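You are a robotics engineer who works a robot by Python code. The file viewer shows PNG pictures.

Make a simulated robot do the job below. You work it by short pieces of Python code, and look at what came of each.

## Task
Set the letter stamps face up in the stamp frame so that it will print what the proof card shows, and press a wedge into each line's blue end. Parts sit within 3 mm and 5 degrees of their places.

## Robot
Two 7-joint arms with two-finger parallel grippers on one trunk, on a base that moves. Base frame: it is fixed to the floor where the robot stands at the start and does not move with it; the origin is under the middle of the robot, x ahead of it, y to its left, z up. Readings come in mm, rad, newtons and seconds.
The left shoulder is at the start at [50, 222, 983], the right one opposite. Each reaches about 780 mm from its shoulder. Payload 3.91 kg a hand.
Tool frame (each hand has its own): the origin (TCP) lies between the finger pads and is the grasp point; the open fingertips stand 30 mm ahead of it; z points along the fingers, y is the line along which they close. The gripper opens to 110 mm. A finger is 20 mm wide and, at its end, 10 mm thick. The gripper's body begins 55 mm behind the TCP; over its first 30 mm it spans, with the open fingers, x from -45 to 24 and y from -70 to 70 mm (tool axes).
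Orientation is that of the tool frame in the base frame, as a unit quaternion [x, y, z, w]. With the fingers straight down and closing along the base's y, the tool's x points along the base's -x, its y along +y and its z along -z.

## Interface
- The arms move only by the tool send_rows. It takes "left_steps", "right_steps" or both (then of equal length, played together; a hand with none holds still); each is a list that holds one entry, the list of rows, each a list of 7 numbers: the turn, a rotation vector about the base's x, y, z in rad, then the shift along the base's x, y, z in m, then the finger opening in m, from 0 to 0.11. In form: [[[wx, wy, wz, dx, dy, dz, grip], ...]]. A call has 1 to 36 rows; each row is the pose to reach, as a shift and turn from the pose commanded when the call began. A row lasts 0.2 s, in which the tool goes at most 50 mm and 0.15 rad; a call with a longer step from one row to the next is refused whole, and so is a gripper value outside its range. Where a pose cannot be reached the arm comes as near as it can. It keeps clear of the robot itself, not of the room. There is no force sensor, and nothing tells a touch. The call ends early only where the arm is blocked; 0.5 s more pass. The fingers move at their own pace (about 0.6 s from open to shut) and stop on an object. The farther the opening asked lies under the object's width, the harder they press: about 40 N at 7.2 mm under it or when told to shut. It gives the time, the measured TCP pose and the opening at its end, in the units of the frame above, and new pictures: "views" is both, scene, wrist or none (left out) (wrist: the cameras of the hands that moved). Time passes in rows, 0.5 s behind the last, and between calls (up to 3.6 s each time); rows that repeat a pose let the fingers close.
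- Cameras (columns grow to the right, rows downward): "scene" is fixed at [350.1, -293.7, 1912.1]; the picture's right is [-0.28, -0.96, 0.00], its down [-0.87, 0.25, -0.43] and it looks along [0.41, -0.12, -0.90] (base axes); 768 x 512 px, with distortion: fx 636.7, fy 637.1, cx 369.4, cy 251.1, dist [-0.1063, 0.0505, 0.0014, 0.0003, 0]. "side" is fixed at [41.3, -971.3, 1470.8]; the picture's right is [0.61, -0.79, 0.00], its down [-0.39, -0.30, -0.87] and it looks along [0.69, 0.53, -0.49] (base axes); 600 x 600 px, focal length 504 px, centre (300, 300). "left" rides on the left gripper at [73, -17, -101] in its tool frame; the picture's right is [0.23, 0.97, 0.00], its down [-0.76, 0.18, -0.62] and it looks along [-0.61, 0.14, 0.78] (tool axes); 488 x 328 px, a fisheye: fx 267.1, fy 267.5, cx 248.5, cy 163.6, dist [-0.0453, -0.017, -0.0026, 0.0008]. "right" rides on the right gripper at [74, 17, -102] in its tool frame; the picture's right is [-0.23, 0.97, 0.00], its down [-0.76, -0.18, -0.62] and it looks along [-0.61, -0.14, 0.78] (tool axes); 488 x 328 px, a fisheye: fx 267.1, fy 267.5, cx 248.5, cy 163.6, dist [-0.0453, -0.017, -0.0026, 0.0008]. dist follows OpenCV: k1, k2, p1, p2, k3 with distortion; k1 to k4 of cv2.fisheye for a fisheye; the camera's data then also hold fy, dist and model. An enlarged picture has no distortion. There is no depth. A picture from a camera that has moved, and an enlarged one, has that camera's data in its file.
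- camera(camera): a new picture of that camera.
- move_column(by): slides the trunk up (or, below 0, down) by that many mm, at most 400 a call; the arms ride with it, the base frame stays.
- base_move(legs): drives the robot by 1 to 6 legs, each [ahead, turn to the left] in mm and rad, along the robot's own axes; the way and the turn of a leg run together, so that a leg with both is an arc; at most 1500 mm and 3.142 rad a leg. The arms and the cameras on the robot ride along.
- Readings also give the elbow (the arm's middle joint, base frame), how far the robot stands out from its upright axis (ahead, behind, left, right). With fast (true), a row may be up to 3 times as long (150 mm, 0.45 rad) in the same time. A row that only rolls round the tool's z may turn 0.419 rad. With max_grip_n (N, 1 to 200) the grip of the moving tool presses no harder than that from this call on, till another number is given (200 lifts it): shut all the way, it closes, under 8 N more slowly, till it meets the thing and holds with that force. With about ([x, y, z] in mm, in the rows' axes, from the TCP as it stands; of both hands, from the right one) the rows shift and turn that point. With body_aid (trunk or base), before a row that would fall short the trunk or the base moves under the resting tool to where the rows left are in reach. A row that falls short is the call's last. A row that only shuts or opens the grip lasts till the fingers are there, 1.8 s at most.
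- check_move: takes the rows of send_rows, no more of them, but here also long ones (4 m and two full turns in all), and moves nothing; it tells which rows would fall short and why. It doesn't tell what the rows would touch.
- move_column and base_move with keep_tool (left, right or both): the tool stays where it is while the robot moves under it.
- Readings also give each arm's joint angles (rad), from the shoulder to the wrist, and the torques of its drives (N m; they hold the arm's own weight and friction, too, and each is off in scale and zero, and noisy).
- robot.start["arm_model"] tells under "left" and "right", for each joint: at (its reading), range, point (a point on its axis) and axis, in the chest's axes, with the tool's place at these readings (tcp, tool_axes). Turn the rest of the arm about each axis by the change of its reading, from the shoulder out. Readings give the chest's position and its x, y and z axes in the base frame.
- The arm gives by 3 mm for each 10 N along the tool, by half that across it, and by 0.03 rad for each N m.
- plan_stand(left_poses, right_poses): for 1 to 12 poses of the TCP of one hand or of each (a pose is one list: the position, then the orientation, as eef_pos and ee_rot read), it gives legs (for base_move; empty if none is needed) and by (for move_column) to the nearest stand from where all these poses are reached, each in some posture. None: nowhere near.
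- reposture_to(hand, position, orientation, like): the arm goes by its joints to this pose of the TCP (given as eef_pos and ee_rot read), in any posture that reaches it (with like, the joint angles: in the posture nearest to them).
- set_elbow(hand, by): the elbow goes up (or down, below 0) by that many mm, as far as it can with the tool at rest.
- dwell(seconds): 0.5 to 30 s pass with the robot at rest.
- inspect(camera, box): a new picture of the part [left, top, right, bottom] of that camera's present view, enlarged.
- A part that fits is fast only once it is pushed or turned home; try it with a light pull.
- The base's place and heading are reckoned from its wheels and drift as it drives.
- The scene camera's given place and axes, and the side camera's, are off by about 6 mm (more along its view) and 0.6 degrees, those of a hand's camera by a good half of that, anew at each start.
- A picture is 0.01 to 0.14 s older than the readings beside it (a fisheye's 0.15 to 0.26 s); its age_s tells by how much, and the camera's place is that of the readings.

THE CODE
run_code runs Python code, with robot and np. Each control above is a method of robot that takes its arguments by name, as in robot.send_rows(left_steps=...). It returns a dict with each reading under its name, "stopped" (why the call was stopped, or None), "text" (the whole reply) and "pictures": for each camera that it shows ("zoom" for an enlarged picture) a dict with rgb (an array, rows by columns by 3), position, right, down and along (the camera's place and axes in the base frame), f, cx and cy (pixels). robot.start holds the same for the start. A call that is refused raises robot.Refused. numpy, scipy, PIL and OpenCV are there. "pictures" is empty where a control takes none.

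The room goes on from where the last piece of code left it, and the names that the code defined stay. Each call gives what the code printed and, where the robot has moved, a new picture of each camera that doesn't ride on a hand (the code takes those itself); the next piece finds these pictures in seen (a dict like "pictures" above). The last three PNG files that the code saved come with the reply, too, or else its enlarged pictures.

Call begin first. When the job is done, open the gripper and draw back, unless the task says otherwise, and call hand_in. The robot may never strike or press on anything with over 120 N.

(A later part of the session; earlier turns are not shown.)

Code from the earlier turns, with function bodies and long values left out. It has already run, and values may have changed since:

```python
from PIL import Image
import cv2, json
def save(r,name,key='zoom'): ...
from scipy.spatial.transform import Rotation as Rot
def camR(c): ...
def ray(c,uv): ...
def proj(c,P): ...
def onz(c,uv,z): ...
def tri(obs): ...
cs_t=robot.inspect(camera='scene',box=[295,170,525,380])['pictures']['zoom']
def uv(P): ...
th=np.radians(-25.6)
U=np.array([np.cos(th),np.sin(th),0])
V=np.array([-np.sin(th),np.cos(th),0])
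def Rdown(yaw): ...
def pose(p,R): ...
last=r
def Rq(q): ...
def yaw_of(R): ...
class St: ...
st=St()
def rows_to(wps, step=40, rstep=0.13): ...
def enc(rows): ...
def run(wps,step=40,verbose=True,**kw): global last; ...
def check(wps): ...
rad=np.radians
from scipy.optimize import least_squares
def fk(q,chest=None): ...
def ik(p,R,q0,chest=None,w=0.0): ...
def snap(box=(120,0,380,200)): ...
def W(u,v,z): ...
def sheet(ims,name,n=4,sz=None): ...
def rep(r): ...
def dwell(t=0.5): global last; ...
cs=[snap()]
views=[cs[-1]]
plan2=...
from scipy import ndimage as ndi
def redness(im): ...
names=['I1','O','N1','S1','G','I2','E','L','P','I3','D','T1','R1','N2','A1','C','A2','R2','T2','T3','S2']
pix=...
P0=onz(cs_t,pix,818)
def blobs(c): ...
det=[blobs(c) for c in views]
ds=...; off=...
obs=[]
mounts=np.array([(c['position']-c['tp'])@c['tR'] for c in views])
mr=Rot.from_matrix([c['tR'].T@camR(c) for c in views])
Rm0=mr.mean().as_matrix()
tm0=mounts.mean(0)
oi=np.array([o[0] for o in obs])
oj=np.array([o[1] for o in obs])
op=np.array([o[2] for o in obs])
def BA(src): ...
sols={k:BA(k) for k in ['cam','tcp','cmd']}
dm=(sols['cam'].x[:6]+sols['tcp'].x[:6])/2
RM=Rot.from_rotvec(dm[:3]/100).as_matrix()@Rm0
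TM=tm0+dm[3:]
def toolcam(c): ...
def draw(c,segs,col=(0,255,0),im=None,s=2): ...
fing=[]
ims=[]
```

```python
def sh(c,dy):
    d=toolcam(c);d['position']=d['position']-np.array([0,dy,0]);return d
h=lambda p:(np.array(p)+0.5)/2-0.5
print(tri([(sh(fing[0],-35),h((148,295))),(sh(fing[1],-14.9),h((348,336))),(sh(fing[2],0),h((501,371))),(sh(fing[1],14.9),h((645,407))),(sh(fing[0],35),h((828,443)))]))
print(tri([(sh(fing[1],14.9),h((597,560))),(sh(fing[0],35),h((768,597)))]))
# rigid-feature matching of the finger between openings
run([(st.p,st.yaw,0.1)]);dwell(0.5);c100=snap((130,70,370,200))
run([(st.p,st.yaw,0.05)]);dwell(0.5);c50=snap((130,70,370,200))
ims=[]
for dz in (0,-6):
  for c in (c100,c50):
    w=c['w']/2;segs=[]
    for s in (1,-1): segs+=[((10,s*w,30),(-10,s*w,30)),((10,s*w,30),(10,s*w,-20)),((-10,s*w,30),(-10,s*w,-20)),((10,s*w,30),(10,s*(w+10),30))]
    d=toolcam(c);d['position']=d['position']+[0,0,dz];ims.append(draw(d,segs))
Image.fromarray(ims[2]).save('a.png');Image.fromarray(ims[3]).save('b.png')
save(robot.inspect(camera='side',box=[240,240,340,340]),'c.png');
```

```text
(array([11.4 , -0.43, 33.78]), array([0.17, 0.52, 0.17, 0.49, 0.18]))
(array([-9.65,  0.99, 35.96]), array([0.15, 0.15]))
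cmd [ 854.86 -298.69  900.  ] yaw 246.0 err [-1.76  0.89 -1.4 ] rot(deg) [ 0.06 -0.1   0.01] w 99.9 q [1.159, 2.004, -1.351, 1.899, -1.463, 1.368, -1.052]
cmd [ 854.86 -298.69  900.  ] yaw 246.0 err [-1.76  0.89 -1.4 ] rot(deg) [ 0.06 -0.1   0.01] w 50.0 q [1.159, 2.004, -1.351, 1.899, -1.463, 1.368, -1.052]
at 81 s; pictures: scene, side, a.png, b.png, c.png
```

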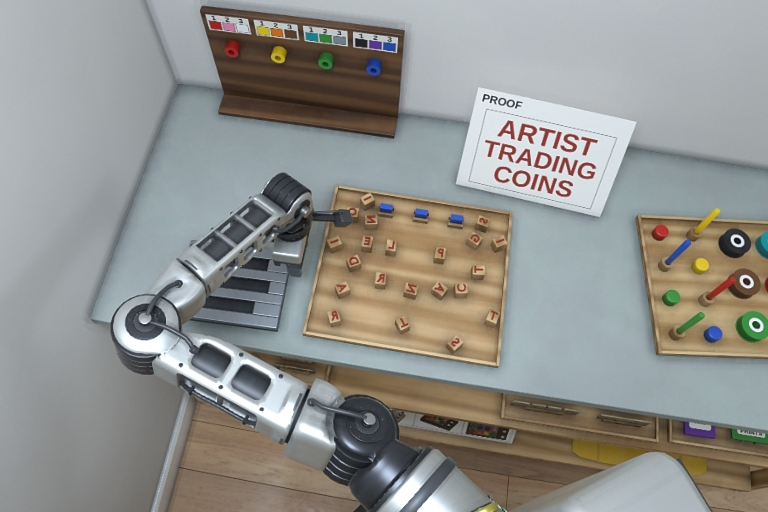

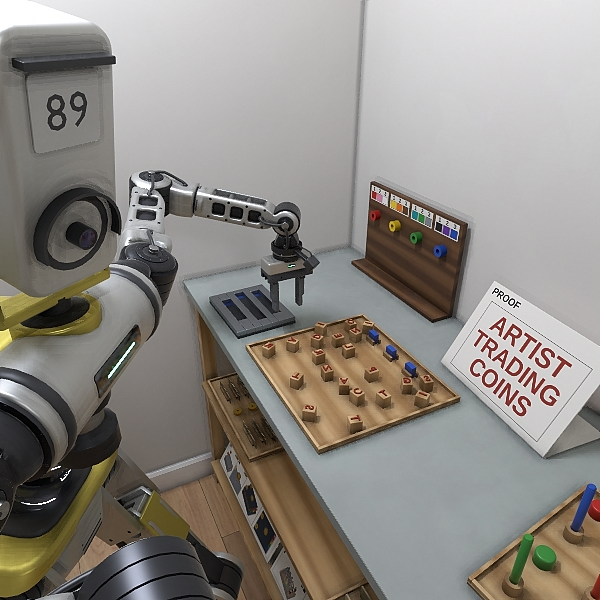

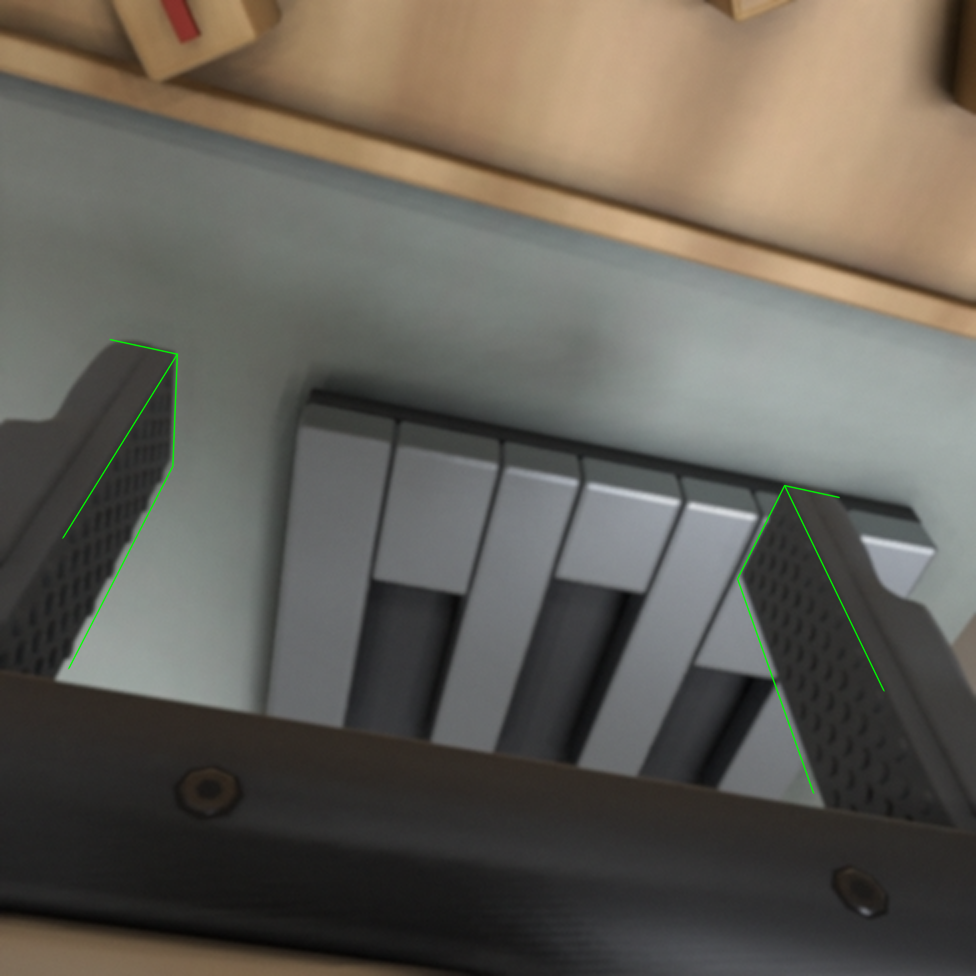

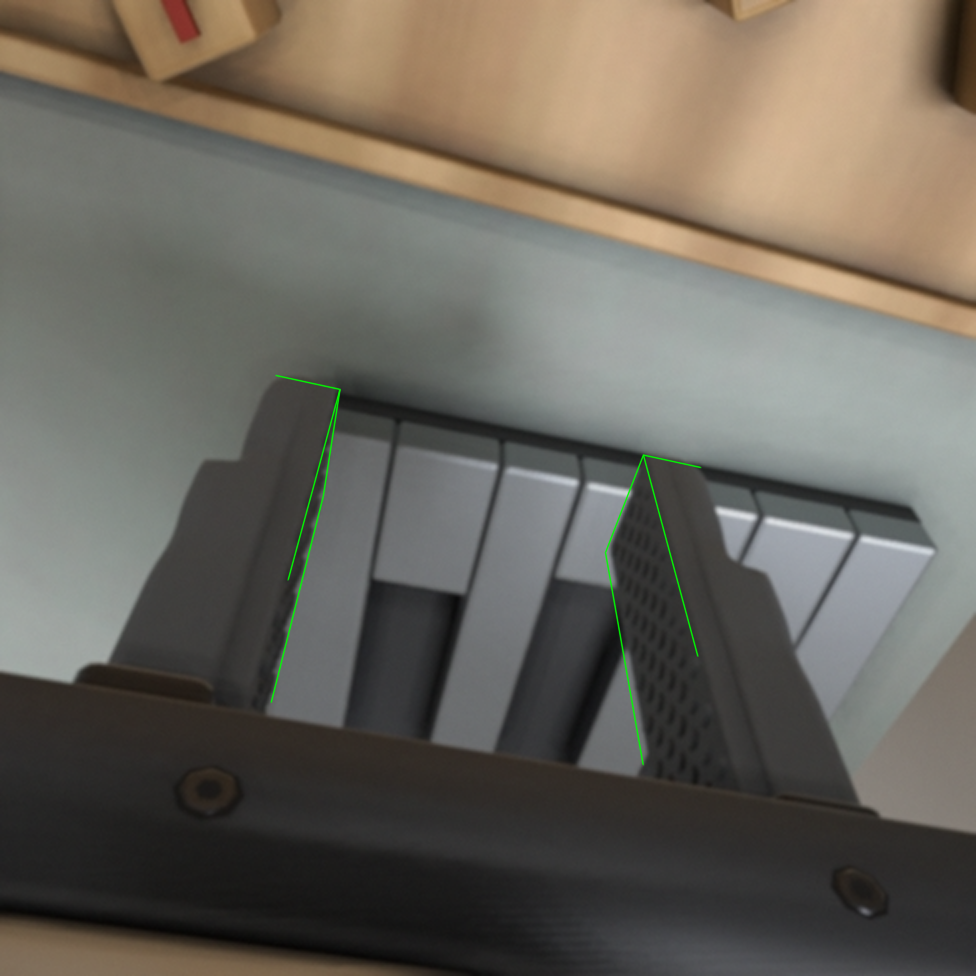

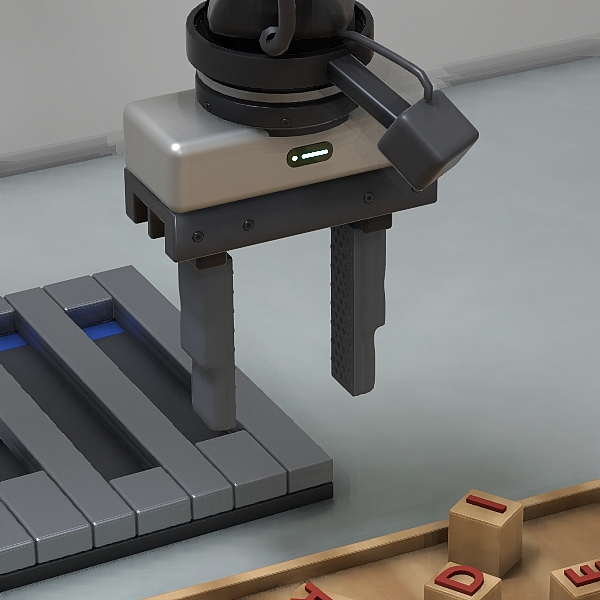

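```python
TM[2]=tm0[2]-5.7
def fix(c):
    # calibrated camera from the mean of the camera's and the TCP's readings
    R1=camR(c)@Rm0.T;t1=c['position']-R1@tm0
    Rt=Rot.from_matrix([R1,c['tR']]).mean().as_matrix();tt=0.65*t1+0.35*c['tp']
    return withtool(c,tt,Rt)
def withtool(c,tt,Rt):
    d=dict(c);d['position']=tt+Rt@TM;d['right'],d['down'],d['along']=(Rt@RM).T;d['T']=(tt,Rt);return d
def ortho(c,ctr,half,s,ax=None):
    # picture right = -V', picture up = U'
    Uu,Vv=ax if ax else (U,V)
    nx,ny=int(2*half[0]*s),int(2*half[1]*s)
    X,Y=np.meshgrid((np.arange(nx)+0.5)/s-half[0],(np.arange(ny)+0.5)/s-half[1])
    P=np.array(ctr,float)-X.reshape(-1,1)*Vv-Y.reshape(-1,1)*Uu
    p=proj(c,P).astype(np.float32).reshape(ny,nx,2)
    return cv2.remap(c['rgb'],p[...,0],p[...,1],cv2.INTER_CUBIC)
fviews=[]
for u,v,z,y in [(865,200,900,246),(865,290,890,246),(865,240,920,246),(880,220,900,200),(900,230,910,160),(840,220,910,335),(865,190,910,426),(865,140,890,426),(865,230,890,426)]:
    run([(W(u,v,z),rad(y),0.11)],verbose=False);rep(dwell(1.0));fviews.append(snap((130,0,370,200)))
sheet([ortho(fix(c),W(865,230,817),(120,100),2) for c in fviews],'a.png',3)
```

```text
83.5 err [-0.4  -0.31  1.3 ] rot [ 0.06 -0.1   0.01] chest [264.0, -380.4, 1101.6] [263.3, -382.3, -1.032] [1.218, 2.19, -1.492, 1.765, -1.41, 1.325, -1.393]
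85.5 err [ 1.81 -1.08  0.7 ] rot [ 0.03 -0.25  0.17] chest [264.0, -380.4, 1102.0] [263.3, -382.3, -1.032] [1.262, 2.152, -1.585, 1.424, -1.36, 1.326, -1.71]
87.4 err [-0.99  0.71 -0.4 ] rot [ 0.06 -0.1   0.17] chest [263.7, -380.6, 1098.2] [263.3, -382.3, -1.032] [1.215, 2.21, -1.445, 1.634, -1.37, 1.395, -1.536]
90.2 err [-0.17  1.63 -0.8 ] rot [-0.09 -0.13 -0.08] chest [263.8, -380.5, 1102.7] [263.3, -382.3, -1.032] [1.276, 2.143, -1.515, 1.646, -1.424, 1.365, -2.271]
92.7 err [-0.23  1.36 -0.3 ] rot [0.   0.   0.19] chest [265.4, -379.9, 1098.2] [263.3, -382.3, -1.032] [1.269, 2.082, -1.456, 1.532, -1.417, 1.428, -3.007]
98.9 err [ 1.5   1.15 -0.9 ] rot [-0.14 -0.09 -0.07] chest [262.9, -379.6, 1101.3] [263.3, -382.3, -1.032] [1.122, 2.285, -1.484, 1.775, -1.33, 1.264, 0.059]
102.9 err [0.12 1.41 0.6 ] rot [ 0.16 -0.03 -0.24] chest [264.3, -380.4, 1098.8] [263.3, -382.3, -1.032] [0.916, 2.225, -1.358, 1.794, -1.251, 1.183, 1.73]
104.6 err [ 0.52  2.4  -0.3 ] rot [ 0.22 -0.13 -0.08] chest [264.3, -380.4, 1099.1] [263.3, -382.3, -1.032] [0.894, 2.176, -1.344, 1.927, -1.326, 1.129, 1.92]
106.7 err [0.94 3.33 0.8 ] rot [ 0.16 -0.03 -0.24] chest [263.2, -380.2, 1101.8] [263.3, -382.3, -1.032] [0.967, 2.196, -1.48, 1.662, -1.244, 1.145, 1.592]
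at 107 s; pictures: scene, side, a.png
```

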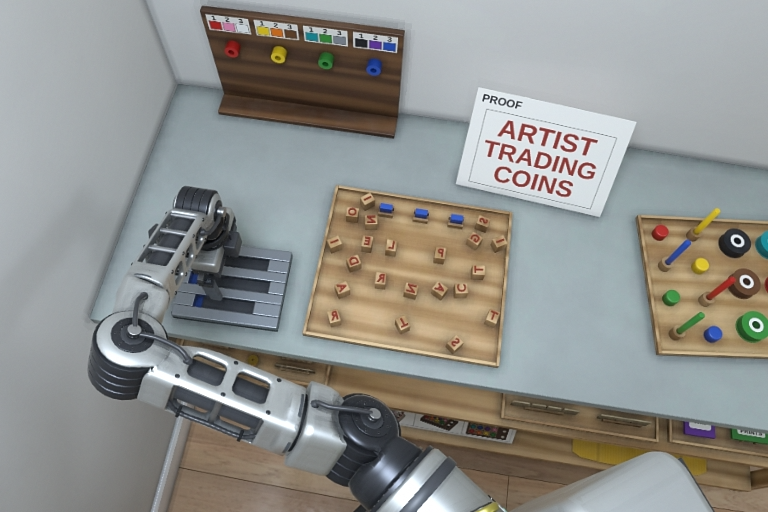

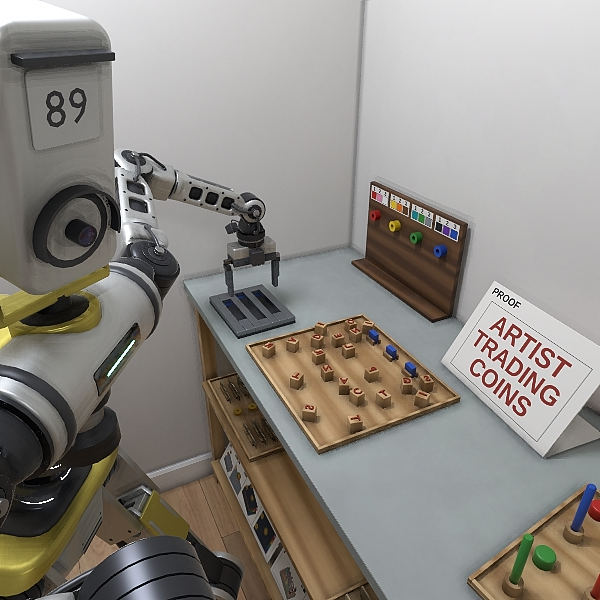

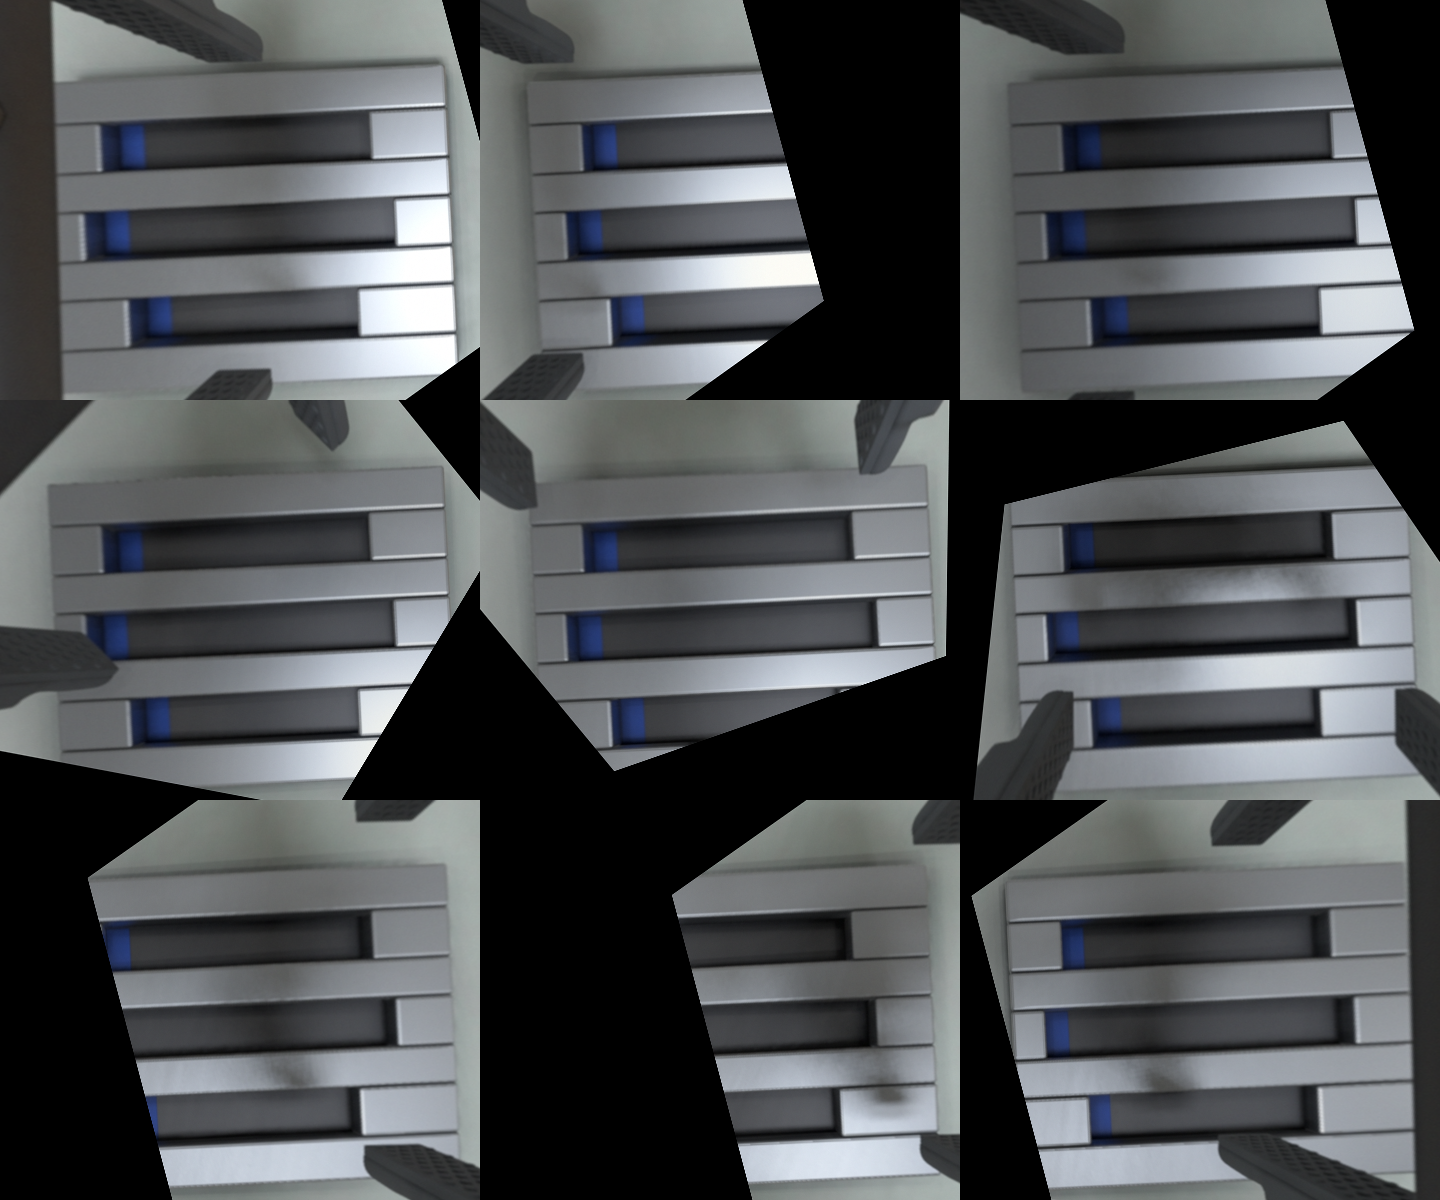

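```python
def Rz(a): return np.array([[np.cos(a),-np.sin(a),0],[np.sin(a),np.cos(a),0],[0,0,1.]])
def pj(pos,R,c,P):
    q=(P-pos)@R;return q[:,:2]/q[:,2:]*c['f']+[c['cx'],c['cy']]
def boxpts(lo,hi): return np.array([[x,y,z] for x in (lo[0],hi[0]) for y in (lo[1],hi[1]) for z in (lo[2],hi[2])],float)
def hullmask(c,P,m):
    p=proj(c,P);cv2.fillConvexPoly(m,cv2.convexHull(np.round(p).astype(np.int32)),1)
def handmask(c,pad=1.5):
    m=np.zeros(c['rgb'].shape[:2],np.uint8);t=toolcam(c);w=c['w']/2
    for s in (1,-1):
        hullmask(t,boxpts((-10-pad,s*(w-pad),-40),(10+pad,s*(w+10+pad),30+pad)),m)
        hullmask(t,boxpts((-10-pad,s*(w-pad),-55),(10+pad,s*(w+16+pad),6+pad)),m)
    hullmask(t,boxpts((-24,-75,-80),(18,75,-44)),m)
    return m
def search(img,p,n,rng,pol=1,tw=2,step=0.5):
    # img: float map; p points, n unit normals; finds strongest gradient of sign pol along n (pol 0: any, 'v': valley)
    o=np.arange(-rng-2,rng+2.01,step);t=np.c_[-n[:,1],n[:,0]];pr=0
    for k in np.linspace(-tw,tw,5):
        q=p[:,None]+n[:,None]*o[None,:,None]+k*t[:,None]
        pr=pr+ndi.map_coordinates(img,[q[...,1],q[...,0]],order=1,mode='nearest')/5
    if isinstance(pol,str): g=ndi.gaussian_filter1d(pr,1.5/step,axis=1,order=2,mode='nearest')/step**2
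    else:
        g=ndi.gaussian_filter1d(pr,1.0/step,axis=1,order=1,mode='nearest')/step
        g=np.abs(g) if np.isscalar(pol) and pol==0 else g*np.reshape(pol,(-1,1))
    k0=int(2/step);i=np.argmax(g[:,k0:-k0],axis=1)+k0;r=np.arange(len(p))
    a,b,cc=g[r,i-1],g[r,i],g[r,i+1];den=a-2*b+cc
    d=np.where(den<-1e-9,0.5*(a-cc)/np.where(den<-1e-9,den,-1),0)
    ok=(b>=a)&(b>=cc)
    return o[i]+np.clip(d,-1,1)*step,np.where(ok,b,0)
def normals(c,P,N):
    # P points, N 3D normal (across the edge), edge is horizontal
    T=np.cross(N,[0,0,1.]);p=proj(c,P);t=proj(c,P+T*0.5)-p;t/=np.linalg.norm(t,axis=1)[:,None]
    n=np.c_[-t[:,1],t[:,0]];d=proj(c,P+N*0.5)-p;sc=(n*d).sum(1);return p,n*np.sign(sc)[:,None],np.abs(sc)*2
def inside(m,p,mg=6):
    H,Wd=m.shape;ok=(p[:,0]>mg)&(p[:,0]<Wd-1-mg)&(p[:,1]>mg)&(p[:,1]<H-1-mg)
    q=np.clip(np.round(p).astype(int),0,[Wd-1,H-1]);return ok&(m[q[:,1],q[:,0]]==0)
# frame model g: pitch,hw,xl0..2,xr0..2,dz of groove,hw groove ; line 0 = far
def fmodel(g):
    P=[];N=[];K=[]
    for k in range(3):
        y=(1-k)*g[0];xl,xr=g[2+k],g[5+k]
        for s in (1,-1):
            for t in np.linspace(0.03,0.97,30): P.append((xl+(xr-xl)*t,y+s*g[1],0));N.append((0,s,0));K.append(0)
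            for t in np.linspace(0.15,0.85,6):
                P.append((xl+(-97-xl)*t,y+s*g[9],g[8]));N.append((0,s,0));K.append(1)
                P.append((xr+(97-xr)*t,y+s*g[9],g[8]));N.append((0,s,0));K.append(1)
        for t in np.linspace(-9,9,10):
            P.append((xl,y+t,0));N.append((-1,0,0));K.append(2)
            P.append((xr,y+t,0));N.append((1,0,0));K.append(2)
    return np.array(P,float),np.array(N,float),np.array(K)
FP=np.r_[W(865-14.5,230-7.5,817.5),th+rad(2.7)-np.pi/2]
G=np.array([44.5,12.3,-72,-82,-62,62,72,52,-0.5,12.3])
def f2w(P,FP_=None):
    F_=FP if FP_ is None else FP_;return np.asarray(P,float)@Rz(F_[3]).T+F_[:3]
def w2f(P,FP_=None):
    F_=FP if FP_ is None else FP_;return (np.asarray(P,float)-F_[:3])@Rz(F_[3])
def fmeasure(c,g,rng_mm,mask):
    P,N,K=fmodel(g);Pw=f2w(P);p,n,sc=normals(c,Pw,N@Rz(FP[3]).T)
    ok=inside(mask,p);gr=c['rgb'][...,:2].astype(np.float32).mean(2)
    rng=max(2,int(np.ceil(rng_mm*np.median(sc[ok]))))
    o,s=search(gr,p,n,rng);o2,s2=search(gr,p,n,rng,'v')
    o=np.where(K==1,o2,o);ok&=np.where(K==1,s2>1.0,s>4)
    idx=np.nonzero(ok)[0];return idx,(p+n*o[:,None])[idx],n[idx],sc[idx]
cams=[fix(c) for c in fviews];T0=[c['T'] for c in cams];masks=[cv2.dilate(handmask(c),np.ones((9,9))) for c in cams];dv=np.zeros((len(cams),6))
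def pert(T,d): return T[0]+d[3:],cv2.Rodrigues(d[:3]/100)[0]@T[1]
for rng_mm in (5,2.5,1.5):
    ms=[fmeasure(c,G,rng_mm,m) for c,m in zip(cams,masks)]
    def f(x):
        Pw=f2w(fmodel(x[4:14])[0],x[:4]);d=x[14:].reshape(-1,6);out=[]
        for c,T,di,(idx,q,n,sc) in zip(cams,T0,d,ms):
            tt,Rt=pert(T,di);out.append(((pj(tt+Rt@TM,Rt@RM,c,Pw[idx])-q)*n).sum(1)/sc/0.25)
        return np.r_[np.concatenate(out),(d[:,:3]/0.12).ravel()*2,(d[:,3:]/0.45).ravel()*2,(x[7]+x[10]+10)*10]
    s=least_squares(f,np.r_[FP,G,dv.ravel()],loss='cauchy');FP=s.x[:4];G=s.x[4:14];dv=s.x[14:].reshape(-1,6)
    cams=[withtool(c,*pert(T,d)) for c,T,d in zip(cams,T0,dv)]
    print(FP,np.degrees(FP[3]),G,np.median(np.abs(s.fun))*0.25,[len(m[0]) for m in ms])
print(dv)
def fax(): return (Rz(FP[3])[:,1],-Rz(FP[3])[:,0])
Image.fromarray(ortho(cams[0],FP[:3],(110,85),6,fax())).save('a.png')
Image.fromarray(ortho(cams[8],FP[:3],(110,85),6,fax())).save('b.png')
Image.fromarray((cams[0]['rgb']*(1-0.5*masks[0][...,None])).astype(np.uint8)).save('c.png')
```

```text
[ 864.1  -165.35  816.99   -1.97] -112.81038053181867 [ 44.12  12.83 -72.4  -82.55 -62.4   62.42  72.55  52.38  -0.14  12.43] 0.08991935381764415 [272, 196, 296, 281, 262, 297, 230, 164, 276]
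[ 864.08 -165.35  817.     -1.97] -112.80837875568184 [ 44.12  12.83 -72.39 -82.55 -62.4   62.42  72.55  52.37  -0.14  12.43] 0.08859839503495648 [268, 196, 299, 280, 261, 296, 224, 163, 280]
[ 864.08 -165.35  817.     -1.97] -112.80849928415614 [ 44.12  12.83 -72.39 -82.55 -62.4   62.42  72.55  52.37  -0.14  12.43] 0.0885536584114881 [268, 196, 299, 280, 261, 296, 224, 163, 280]
[[-0.37  0.05  0.2   0.34  0.22 -0.31]
 [-0.    0.   -0.15 -0.07 -0.01  0.39]
 [ 0.02 -0.04 -0.1  -0.1  -0.33  0.59]
 [-0.02 -0.04 -0.03  0.04 -1.    1.22]
 [-0.67 -0.5  -0.02  0.14  0.96  0.07]
 [ 0.04  0.04  0.    0.77 -0.04  0.11]
 [-0.01 -0.62  0.28 -0.58  0.09 -0.28]
 [-0.01 -0.57  0.05 -0.04 -0.06 -0.24]
 [-0.27  0.01  0.1  -1.22  0.02 -0.04]]
at 107 s; pictures: a.png, b.png, c.png
```

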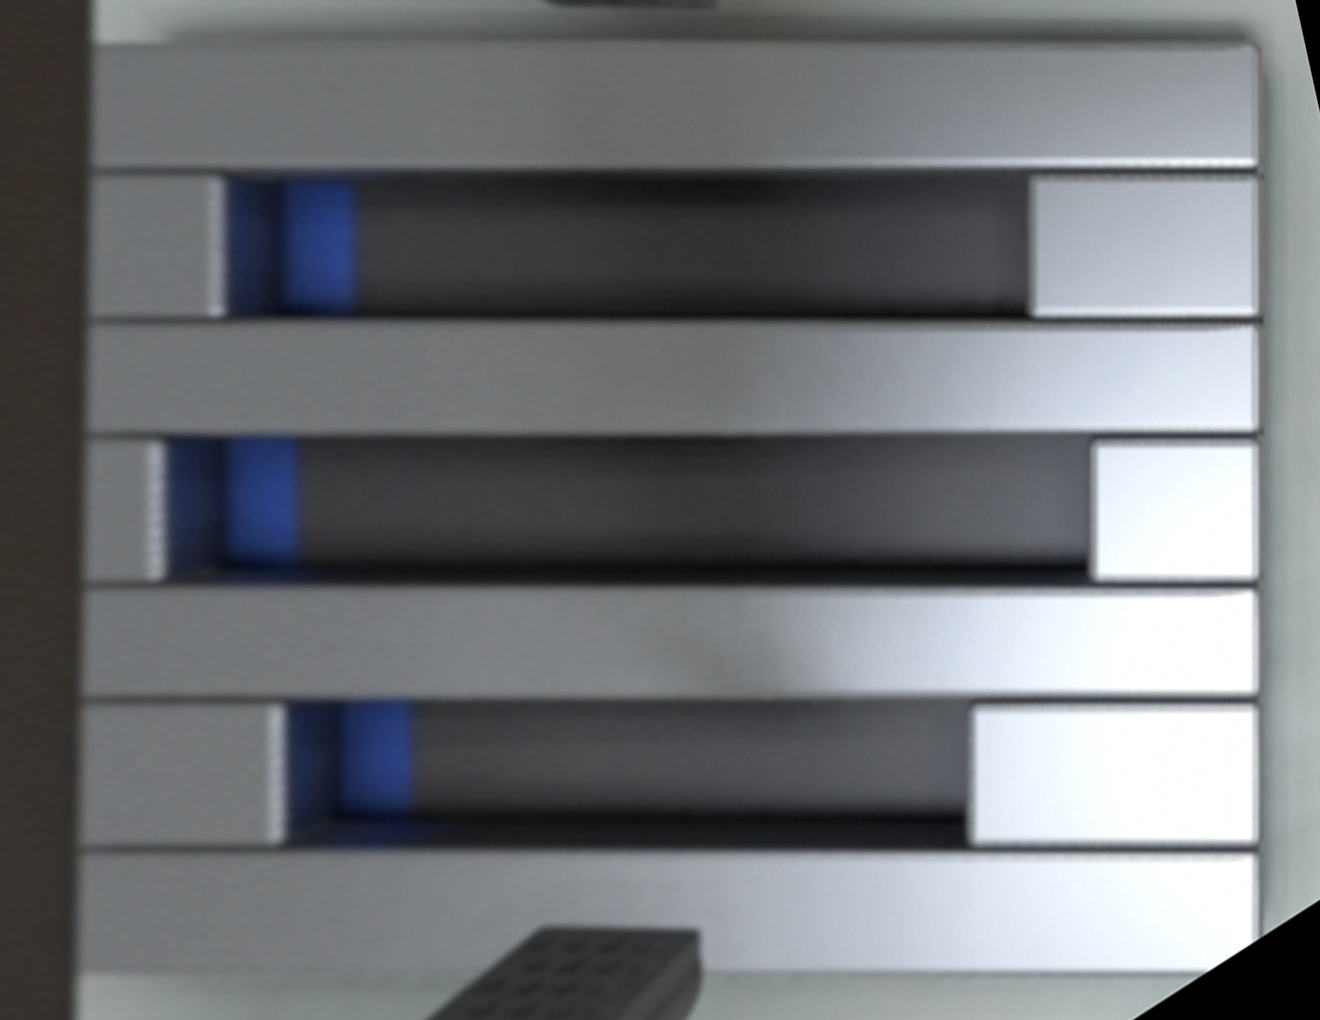

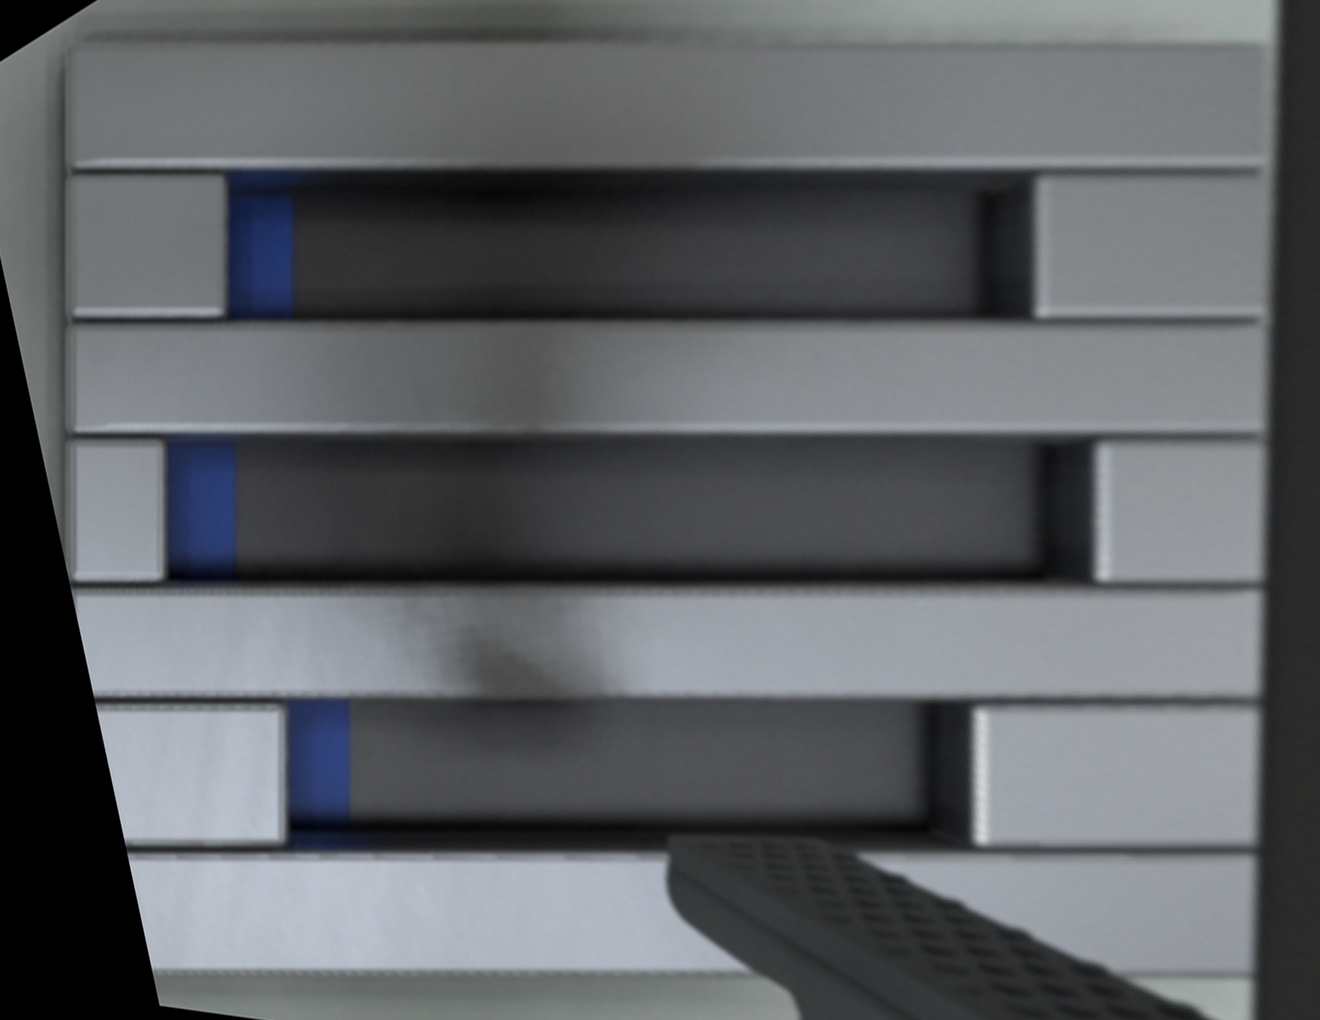

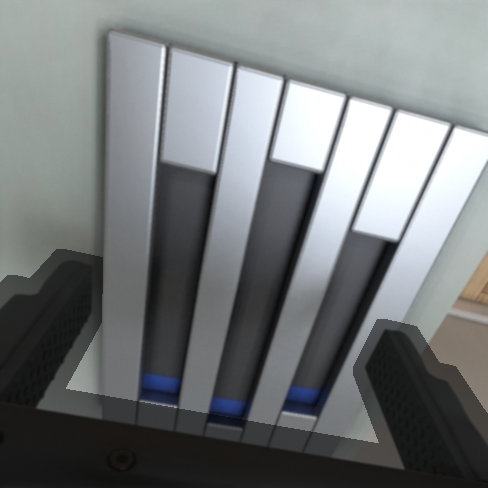

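```python
def opx(c,x,y): return proj(c,f2w((x/6-110,85-y/6,0)))[0]
for a,b in [((356,250),(292,250)),((298,510),(235,510)),((412,770),(349,770))]:
    P,e=tri([(cams[0],opx(cams[0],*a)),(cams[8],opx(cams[8],*b))]);print('blue edge',w2f(P),e)
SP=sols['cam'].x[6:69].reshape(-1,3).copy();SP[:,2]+=5.3
for n,p in zip(names,SP): print(n,p,uv(p)[0])
def snapat(P,half=60):
    c=fix(snap((200,100,300,200)))
    q=(np.array(P,float)-c['position'])@camR(c);t=np.arctan2(np.hypot(q[0],q[1]),q[2]);td=t*(1-0.0453*t*t-0.017*t**4);px=np.array([248.5,163.6])+267.3*td*q[:2]/np.hypot(q[0],q[1])
    px=np.clip(px,half,[488-half,328-half])
    return snap((px[0]-half,px[1]-half,px[0]+half,px[1]+half))
j=names.index('T3');run([(W(865,100,900),rad(400),0.06)],verbose=False)
sv=[]
for y,dz in [(380,55),(290,55),(200,55)]:
    d=np.array([np.cos(rad(y)),np.sin(rad(y)),0])
    run([(SP[j]+[0,0,dz]+d*20,rad(y),0.06)],verbose=False);rep(dwell(1.0));sv.append(snapat(SP[j]-[0,0,12],45))
for n,c in zip('abc',sv): Image.fromarray(cv2.resize(c['rgb'],None,fx=2,fy=2,interpolation=cv2.INTER_CUBIC)).save(n+'.png')
```

```text
blue edge [-59.7   45.11 -10.77] [1.04 1.04]
blue edge [-69.76  -0.73 -10.82] [0.98 0.98]
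blue edge [-49.58 -46.62 -10.96] [0.87 0.87]
I1 [ 964.12 -458.01  831.24] [1067.38    3.54  831.24]
O [ 942.73 -421.49  831.23] [1032.3    27.23  831.23]
N1 [ 917.3  -452.46  831.28] [1022.75  -11.69  831.28]
S1 [ 857.55 -662.39  831.25] [1059.58 -226.83  831.25]
G [ 825.95 -634.35  831.24] [1018.96 -215.2   831.24]
I2 [ 808.05 -678.3   831.22] [1021.81 -262.56  831.22]
E [ 873.78 -433.62  831.24] [975.37 -13.5  831.24]
L [ 851.59 -476.05  831.19] [973.69 -61.36 831.19]
P [ 815.48 -561.59  831.22] [ 978.08 -154.1   831.22]
I3 [ 889.51 -372.16  831.24] [963.    48.72 831.24]
D [ 840.17 -397.25  831.26] [929.34   4.77 831.26]
T1 [ 763.17 -616.22  831.21] [ 954.51 -225.97  831.21]
R1 [ 793.79 -438.85  831.23] [905.49 -52.79 831.23]
N2 [ 759.02 -485.42  831.25] [ 894.25 -109.81  831.25]
A1 [ 746.03 -536.53  831.22] [ 904.62 -161.51  831.22]
C [ 734.76 -574.83  831.24] [ 911.   -200.92  831.24]
A2 [ 794.8  -362.48  831.23] [873.4   16.53 831.23]
R2 [ 745.56 -336.87  831.22] [817.92  18.34 831.22]
T2 [ 671.13 -615.53  831.25] [ 871.21 -265.12  831.25]
T3 [ 697.95 -452.07  831.25] [ 824.77 -106.12  831.25]
S2 [ 639.73 -531.35  831.25] [ 806.52 -202.77  831.25]
110.4 err [-2.84  1.93  2.15] rot [-0.13  0.09  0.39] chest [264.5, -379.2, 1100.0] [263.3, -382.3, -1.032] [0.841, 1.649, -0.955, 2.323, -1.611, 1.452, 2.077]
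114.4 err [-1.49  1.26 -0.55] rot [0.   0.   0.11] chest [264.5, -379.2, 1100.0] [263.3, -382.3, -1.032] [0.82, 1.51, -0.897, 2.297, -1.653, 1.543, 0.585]
118.3 err [ 0.34 -0.19 -0.25] rot [-0.02  0.11  0.28] chest [264.5, -379.2, 1100.0] [263.3, -382.3, -1.032] [0.78, 1.536, -0.874, 2.395, -1.655, 1.525, -0.908]
at 118 s; pictures: scene, side, a.png, b.png, c.png
```

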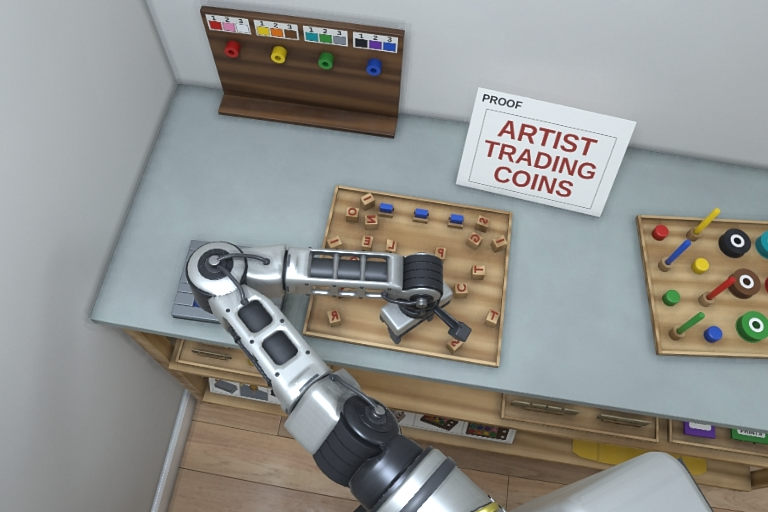

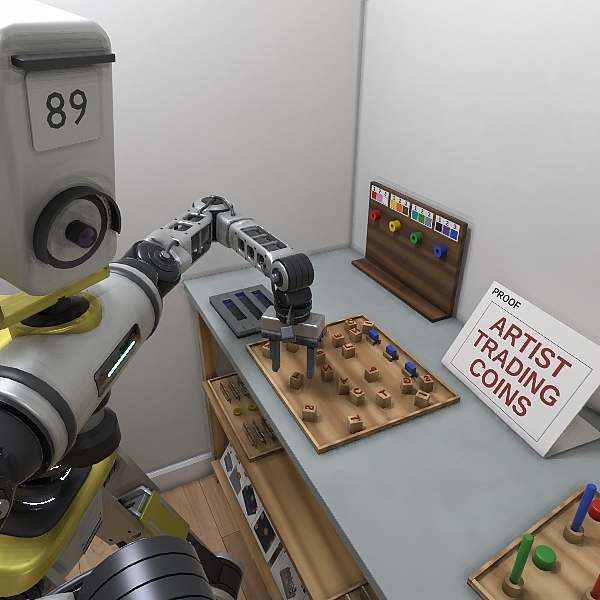

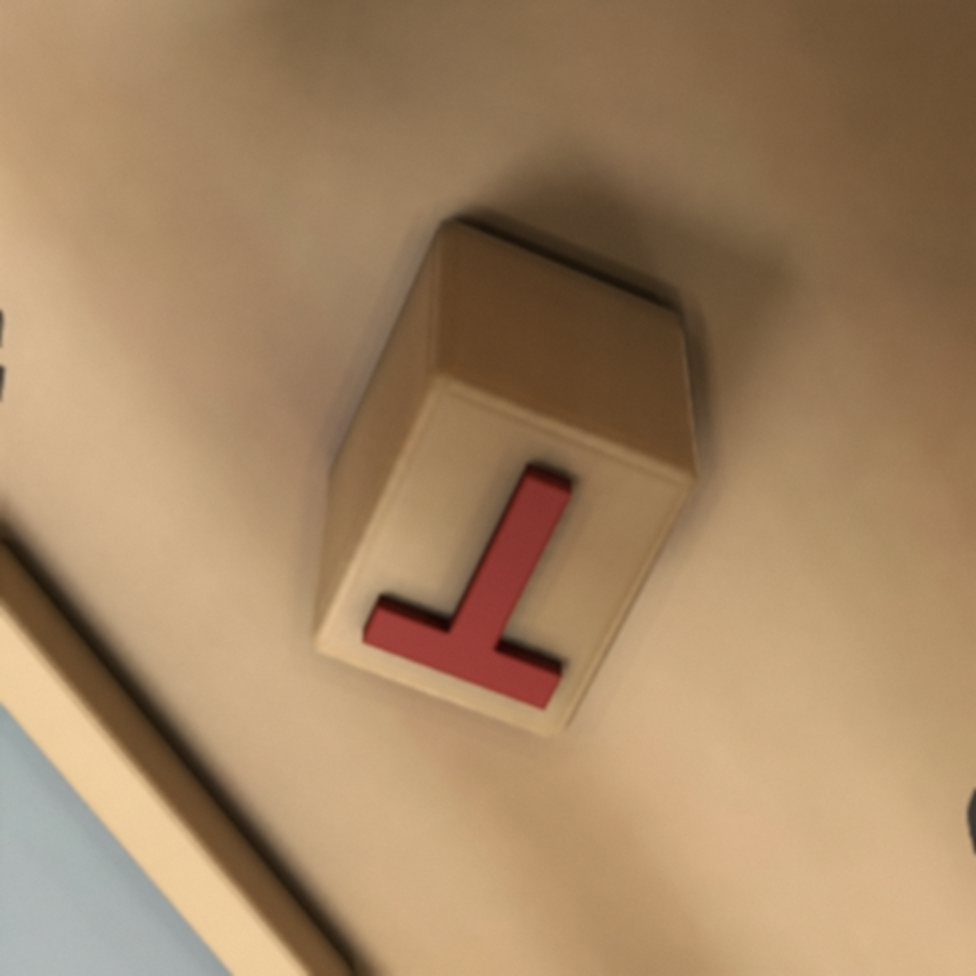

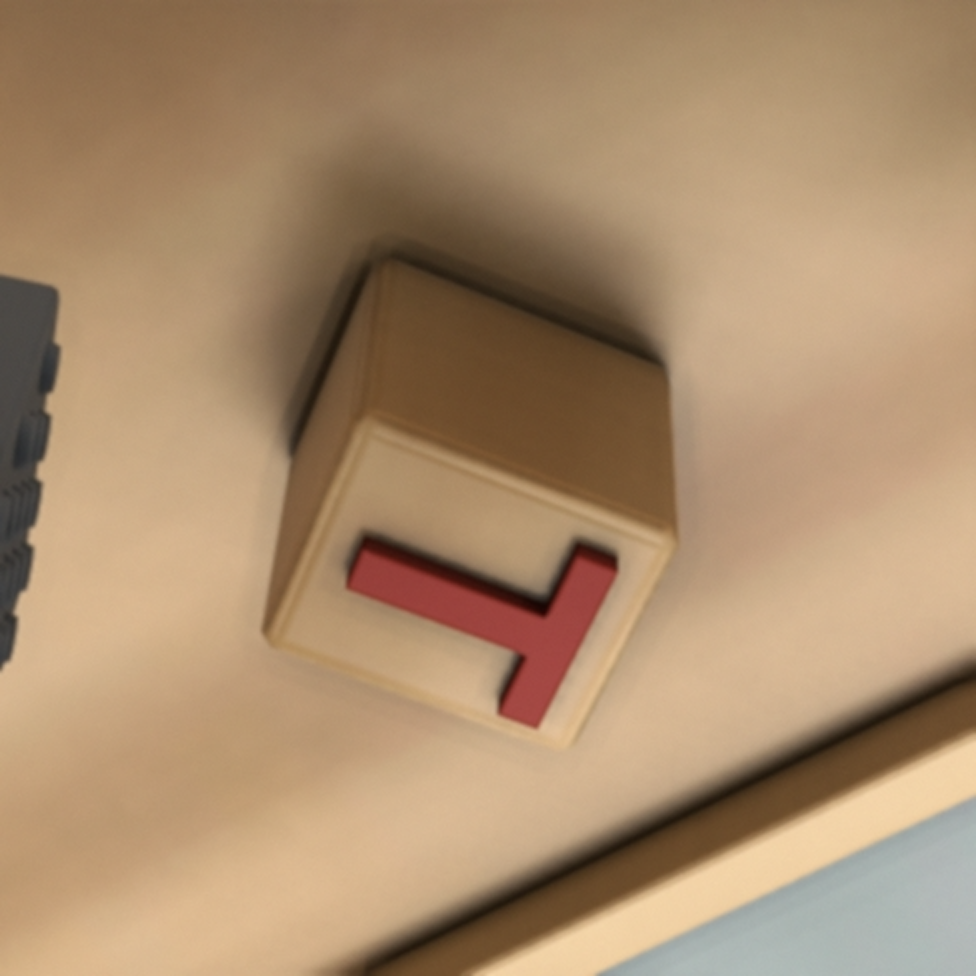

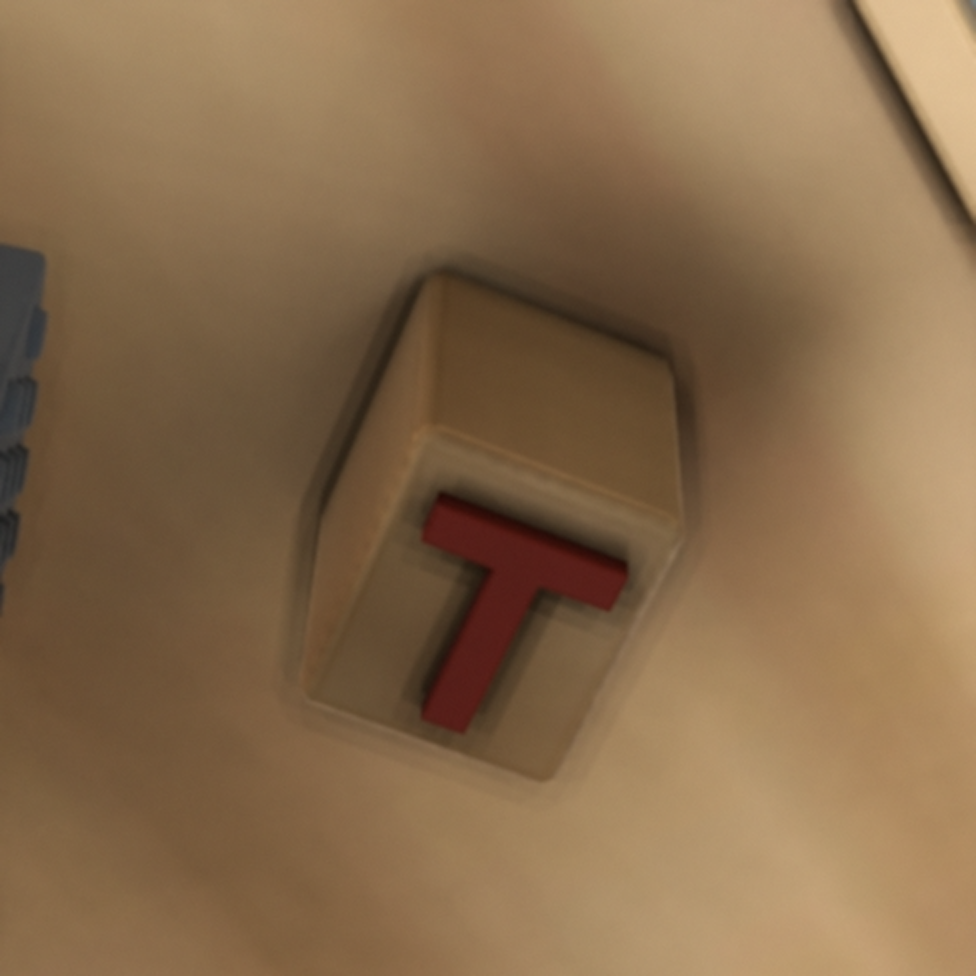

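```python
print(last['left_elbow'])
svc=[fix(c) for c in sv]
T_=[[(440,372),(264,638),(547,784)],[(697,478),(365,413),(300,695)],[(562,738),(678,535),(425,425)],[(314,650),(570,750),(685,525)]]
C_=[tri([(c,h(p)) for c,p in zip(svc,t)]) for t in T_]
for P,e in C_: print(P,e)
print([np.linalg.norm(C_[i][0]-C_[(i+1)%4][0]) for i in range(4)])
print(tri([(svc[0],h((682,312))),(svc[1],h((385,255)))]),tri([(svc[1],h((667,366))),(svc[2],h((435,268)))]))
print('letter top',tri([(svc[0],h((570,487))),(svc[1],h((365,547))),(svc[2],h((421,718)))]))
run([(W(930,-100,900),rad(200),0.06)],verbose=False)
last=robot.set_elbow(hand='left',by=80);print(last['left_elbow'],last['left_joint angles'],last['left_eef_pos']-st.p)
WP=onz(cs_t,[(326,89),(411,101),(497,115)],818)+off+[0,0,13];print(WP,uv(WP))
wv=[]
for y,dz in [(160,60),(246,60),(200,60)]:
    d=np.array([np.cos(rad(y)),np.sin(rad(y)),0])
    run([(WP[1]+[0,0,dz]+d*20,rad(y),0.06)],verbose=False);rep(dwell(1.0));wv.append(snapat(WP[1]-[0,0,12],45))
for n,c in zip('abc',wv): Image.fromarray(cv2.resize(c['rgb'],None,fx=2,fy=2,interpolation=cv2.INTER_CUBIC)).save(n+'.png')
```

```text
[747.4, -180.0, 1091.3]
[ 709.68 -439.89  829.66] [0.04 0.07 0.05]
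[ 712.75 -458.66  829.67] [0.1  0.08 0.12]
[ 690.14 -462.62  829.47] [0.28 0.17 0.21]
[ 686.67 -443.93  829.64] [0.19 0.17 0.12]
[np.float64(19.0172511468224), np.float64(22.958033870239046), np.float64(19.013547106225037), np.float64(23.35458706048292)]
(array([ 712.87, -458.51,  804.41]), array([0.24, 0.24])) (array([ 690.4 , -462.57,  804.56]), array([0.03, 0.03]))
letter top (array([ 708.3 , -451.21,  831.94]), array([0.18, 0.23, 0.16]))
[757.5, -204.5, 1078.5] [0.915, 1.422, -0.909, 1.939, -1.649, 1.616, -1.274] [-1.4   0.72  0.  ]
[[ 939.65 -487.35  831.  ]
 [ 909.79 -550.35  831.  ]
 [ 878.2  -613.03  831.  ]] [[1057.98  -33.5   831.  ]
 [1058.28 -103.21  831.  ]
 [1056.87 -173.39  831.  ]]
124.5 err [-1.6   1.21  1.1 ] rot [ 0.    0.   -0.15] chest [263.5, -380.3, 1106.2] [263.3, -382.3, -1.032] [1.059, 1.143, -0.93, 1.408, -1.801, 1.702, -2.278]
128.3 err [ 0.54  1.22 -0.4 ] rot [ 0.1   0.06 -0.08] chest [263.5, -380.3, 1106.2] [263.3, -382.3, -1.032] [1.073, 1.023, -0.869, 1.269, -1.894, 1.744, -0.833]
131.0 err [-0.3   2.89 -0.8 ] rot [-0.15  0.21  0.04] chest [263.5, -380.3, 1106.2] [263.3, -382.3, -1.032] [1.066, 1.089, -0.911, 1.36, -1.834, 1.719, -1.585]
at 131 s; pictures: scene, side, a.png, b.png, c.png
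```

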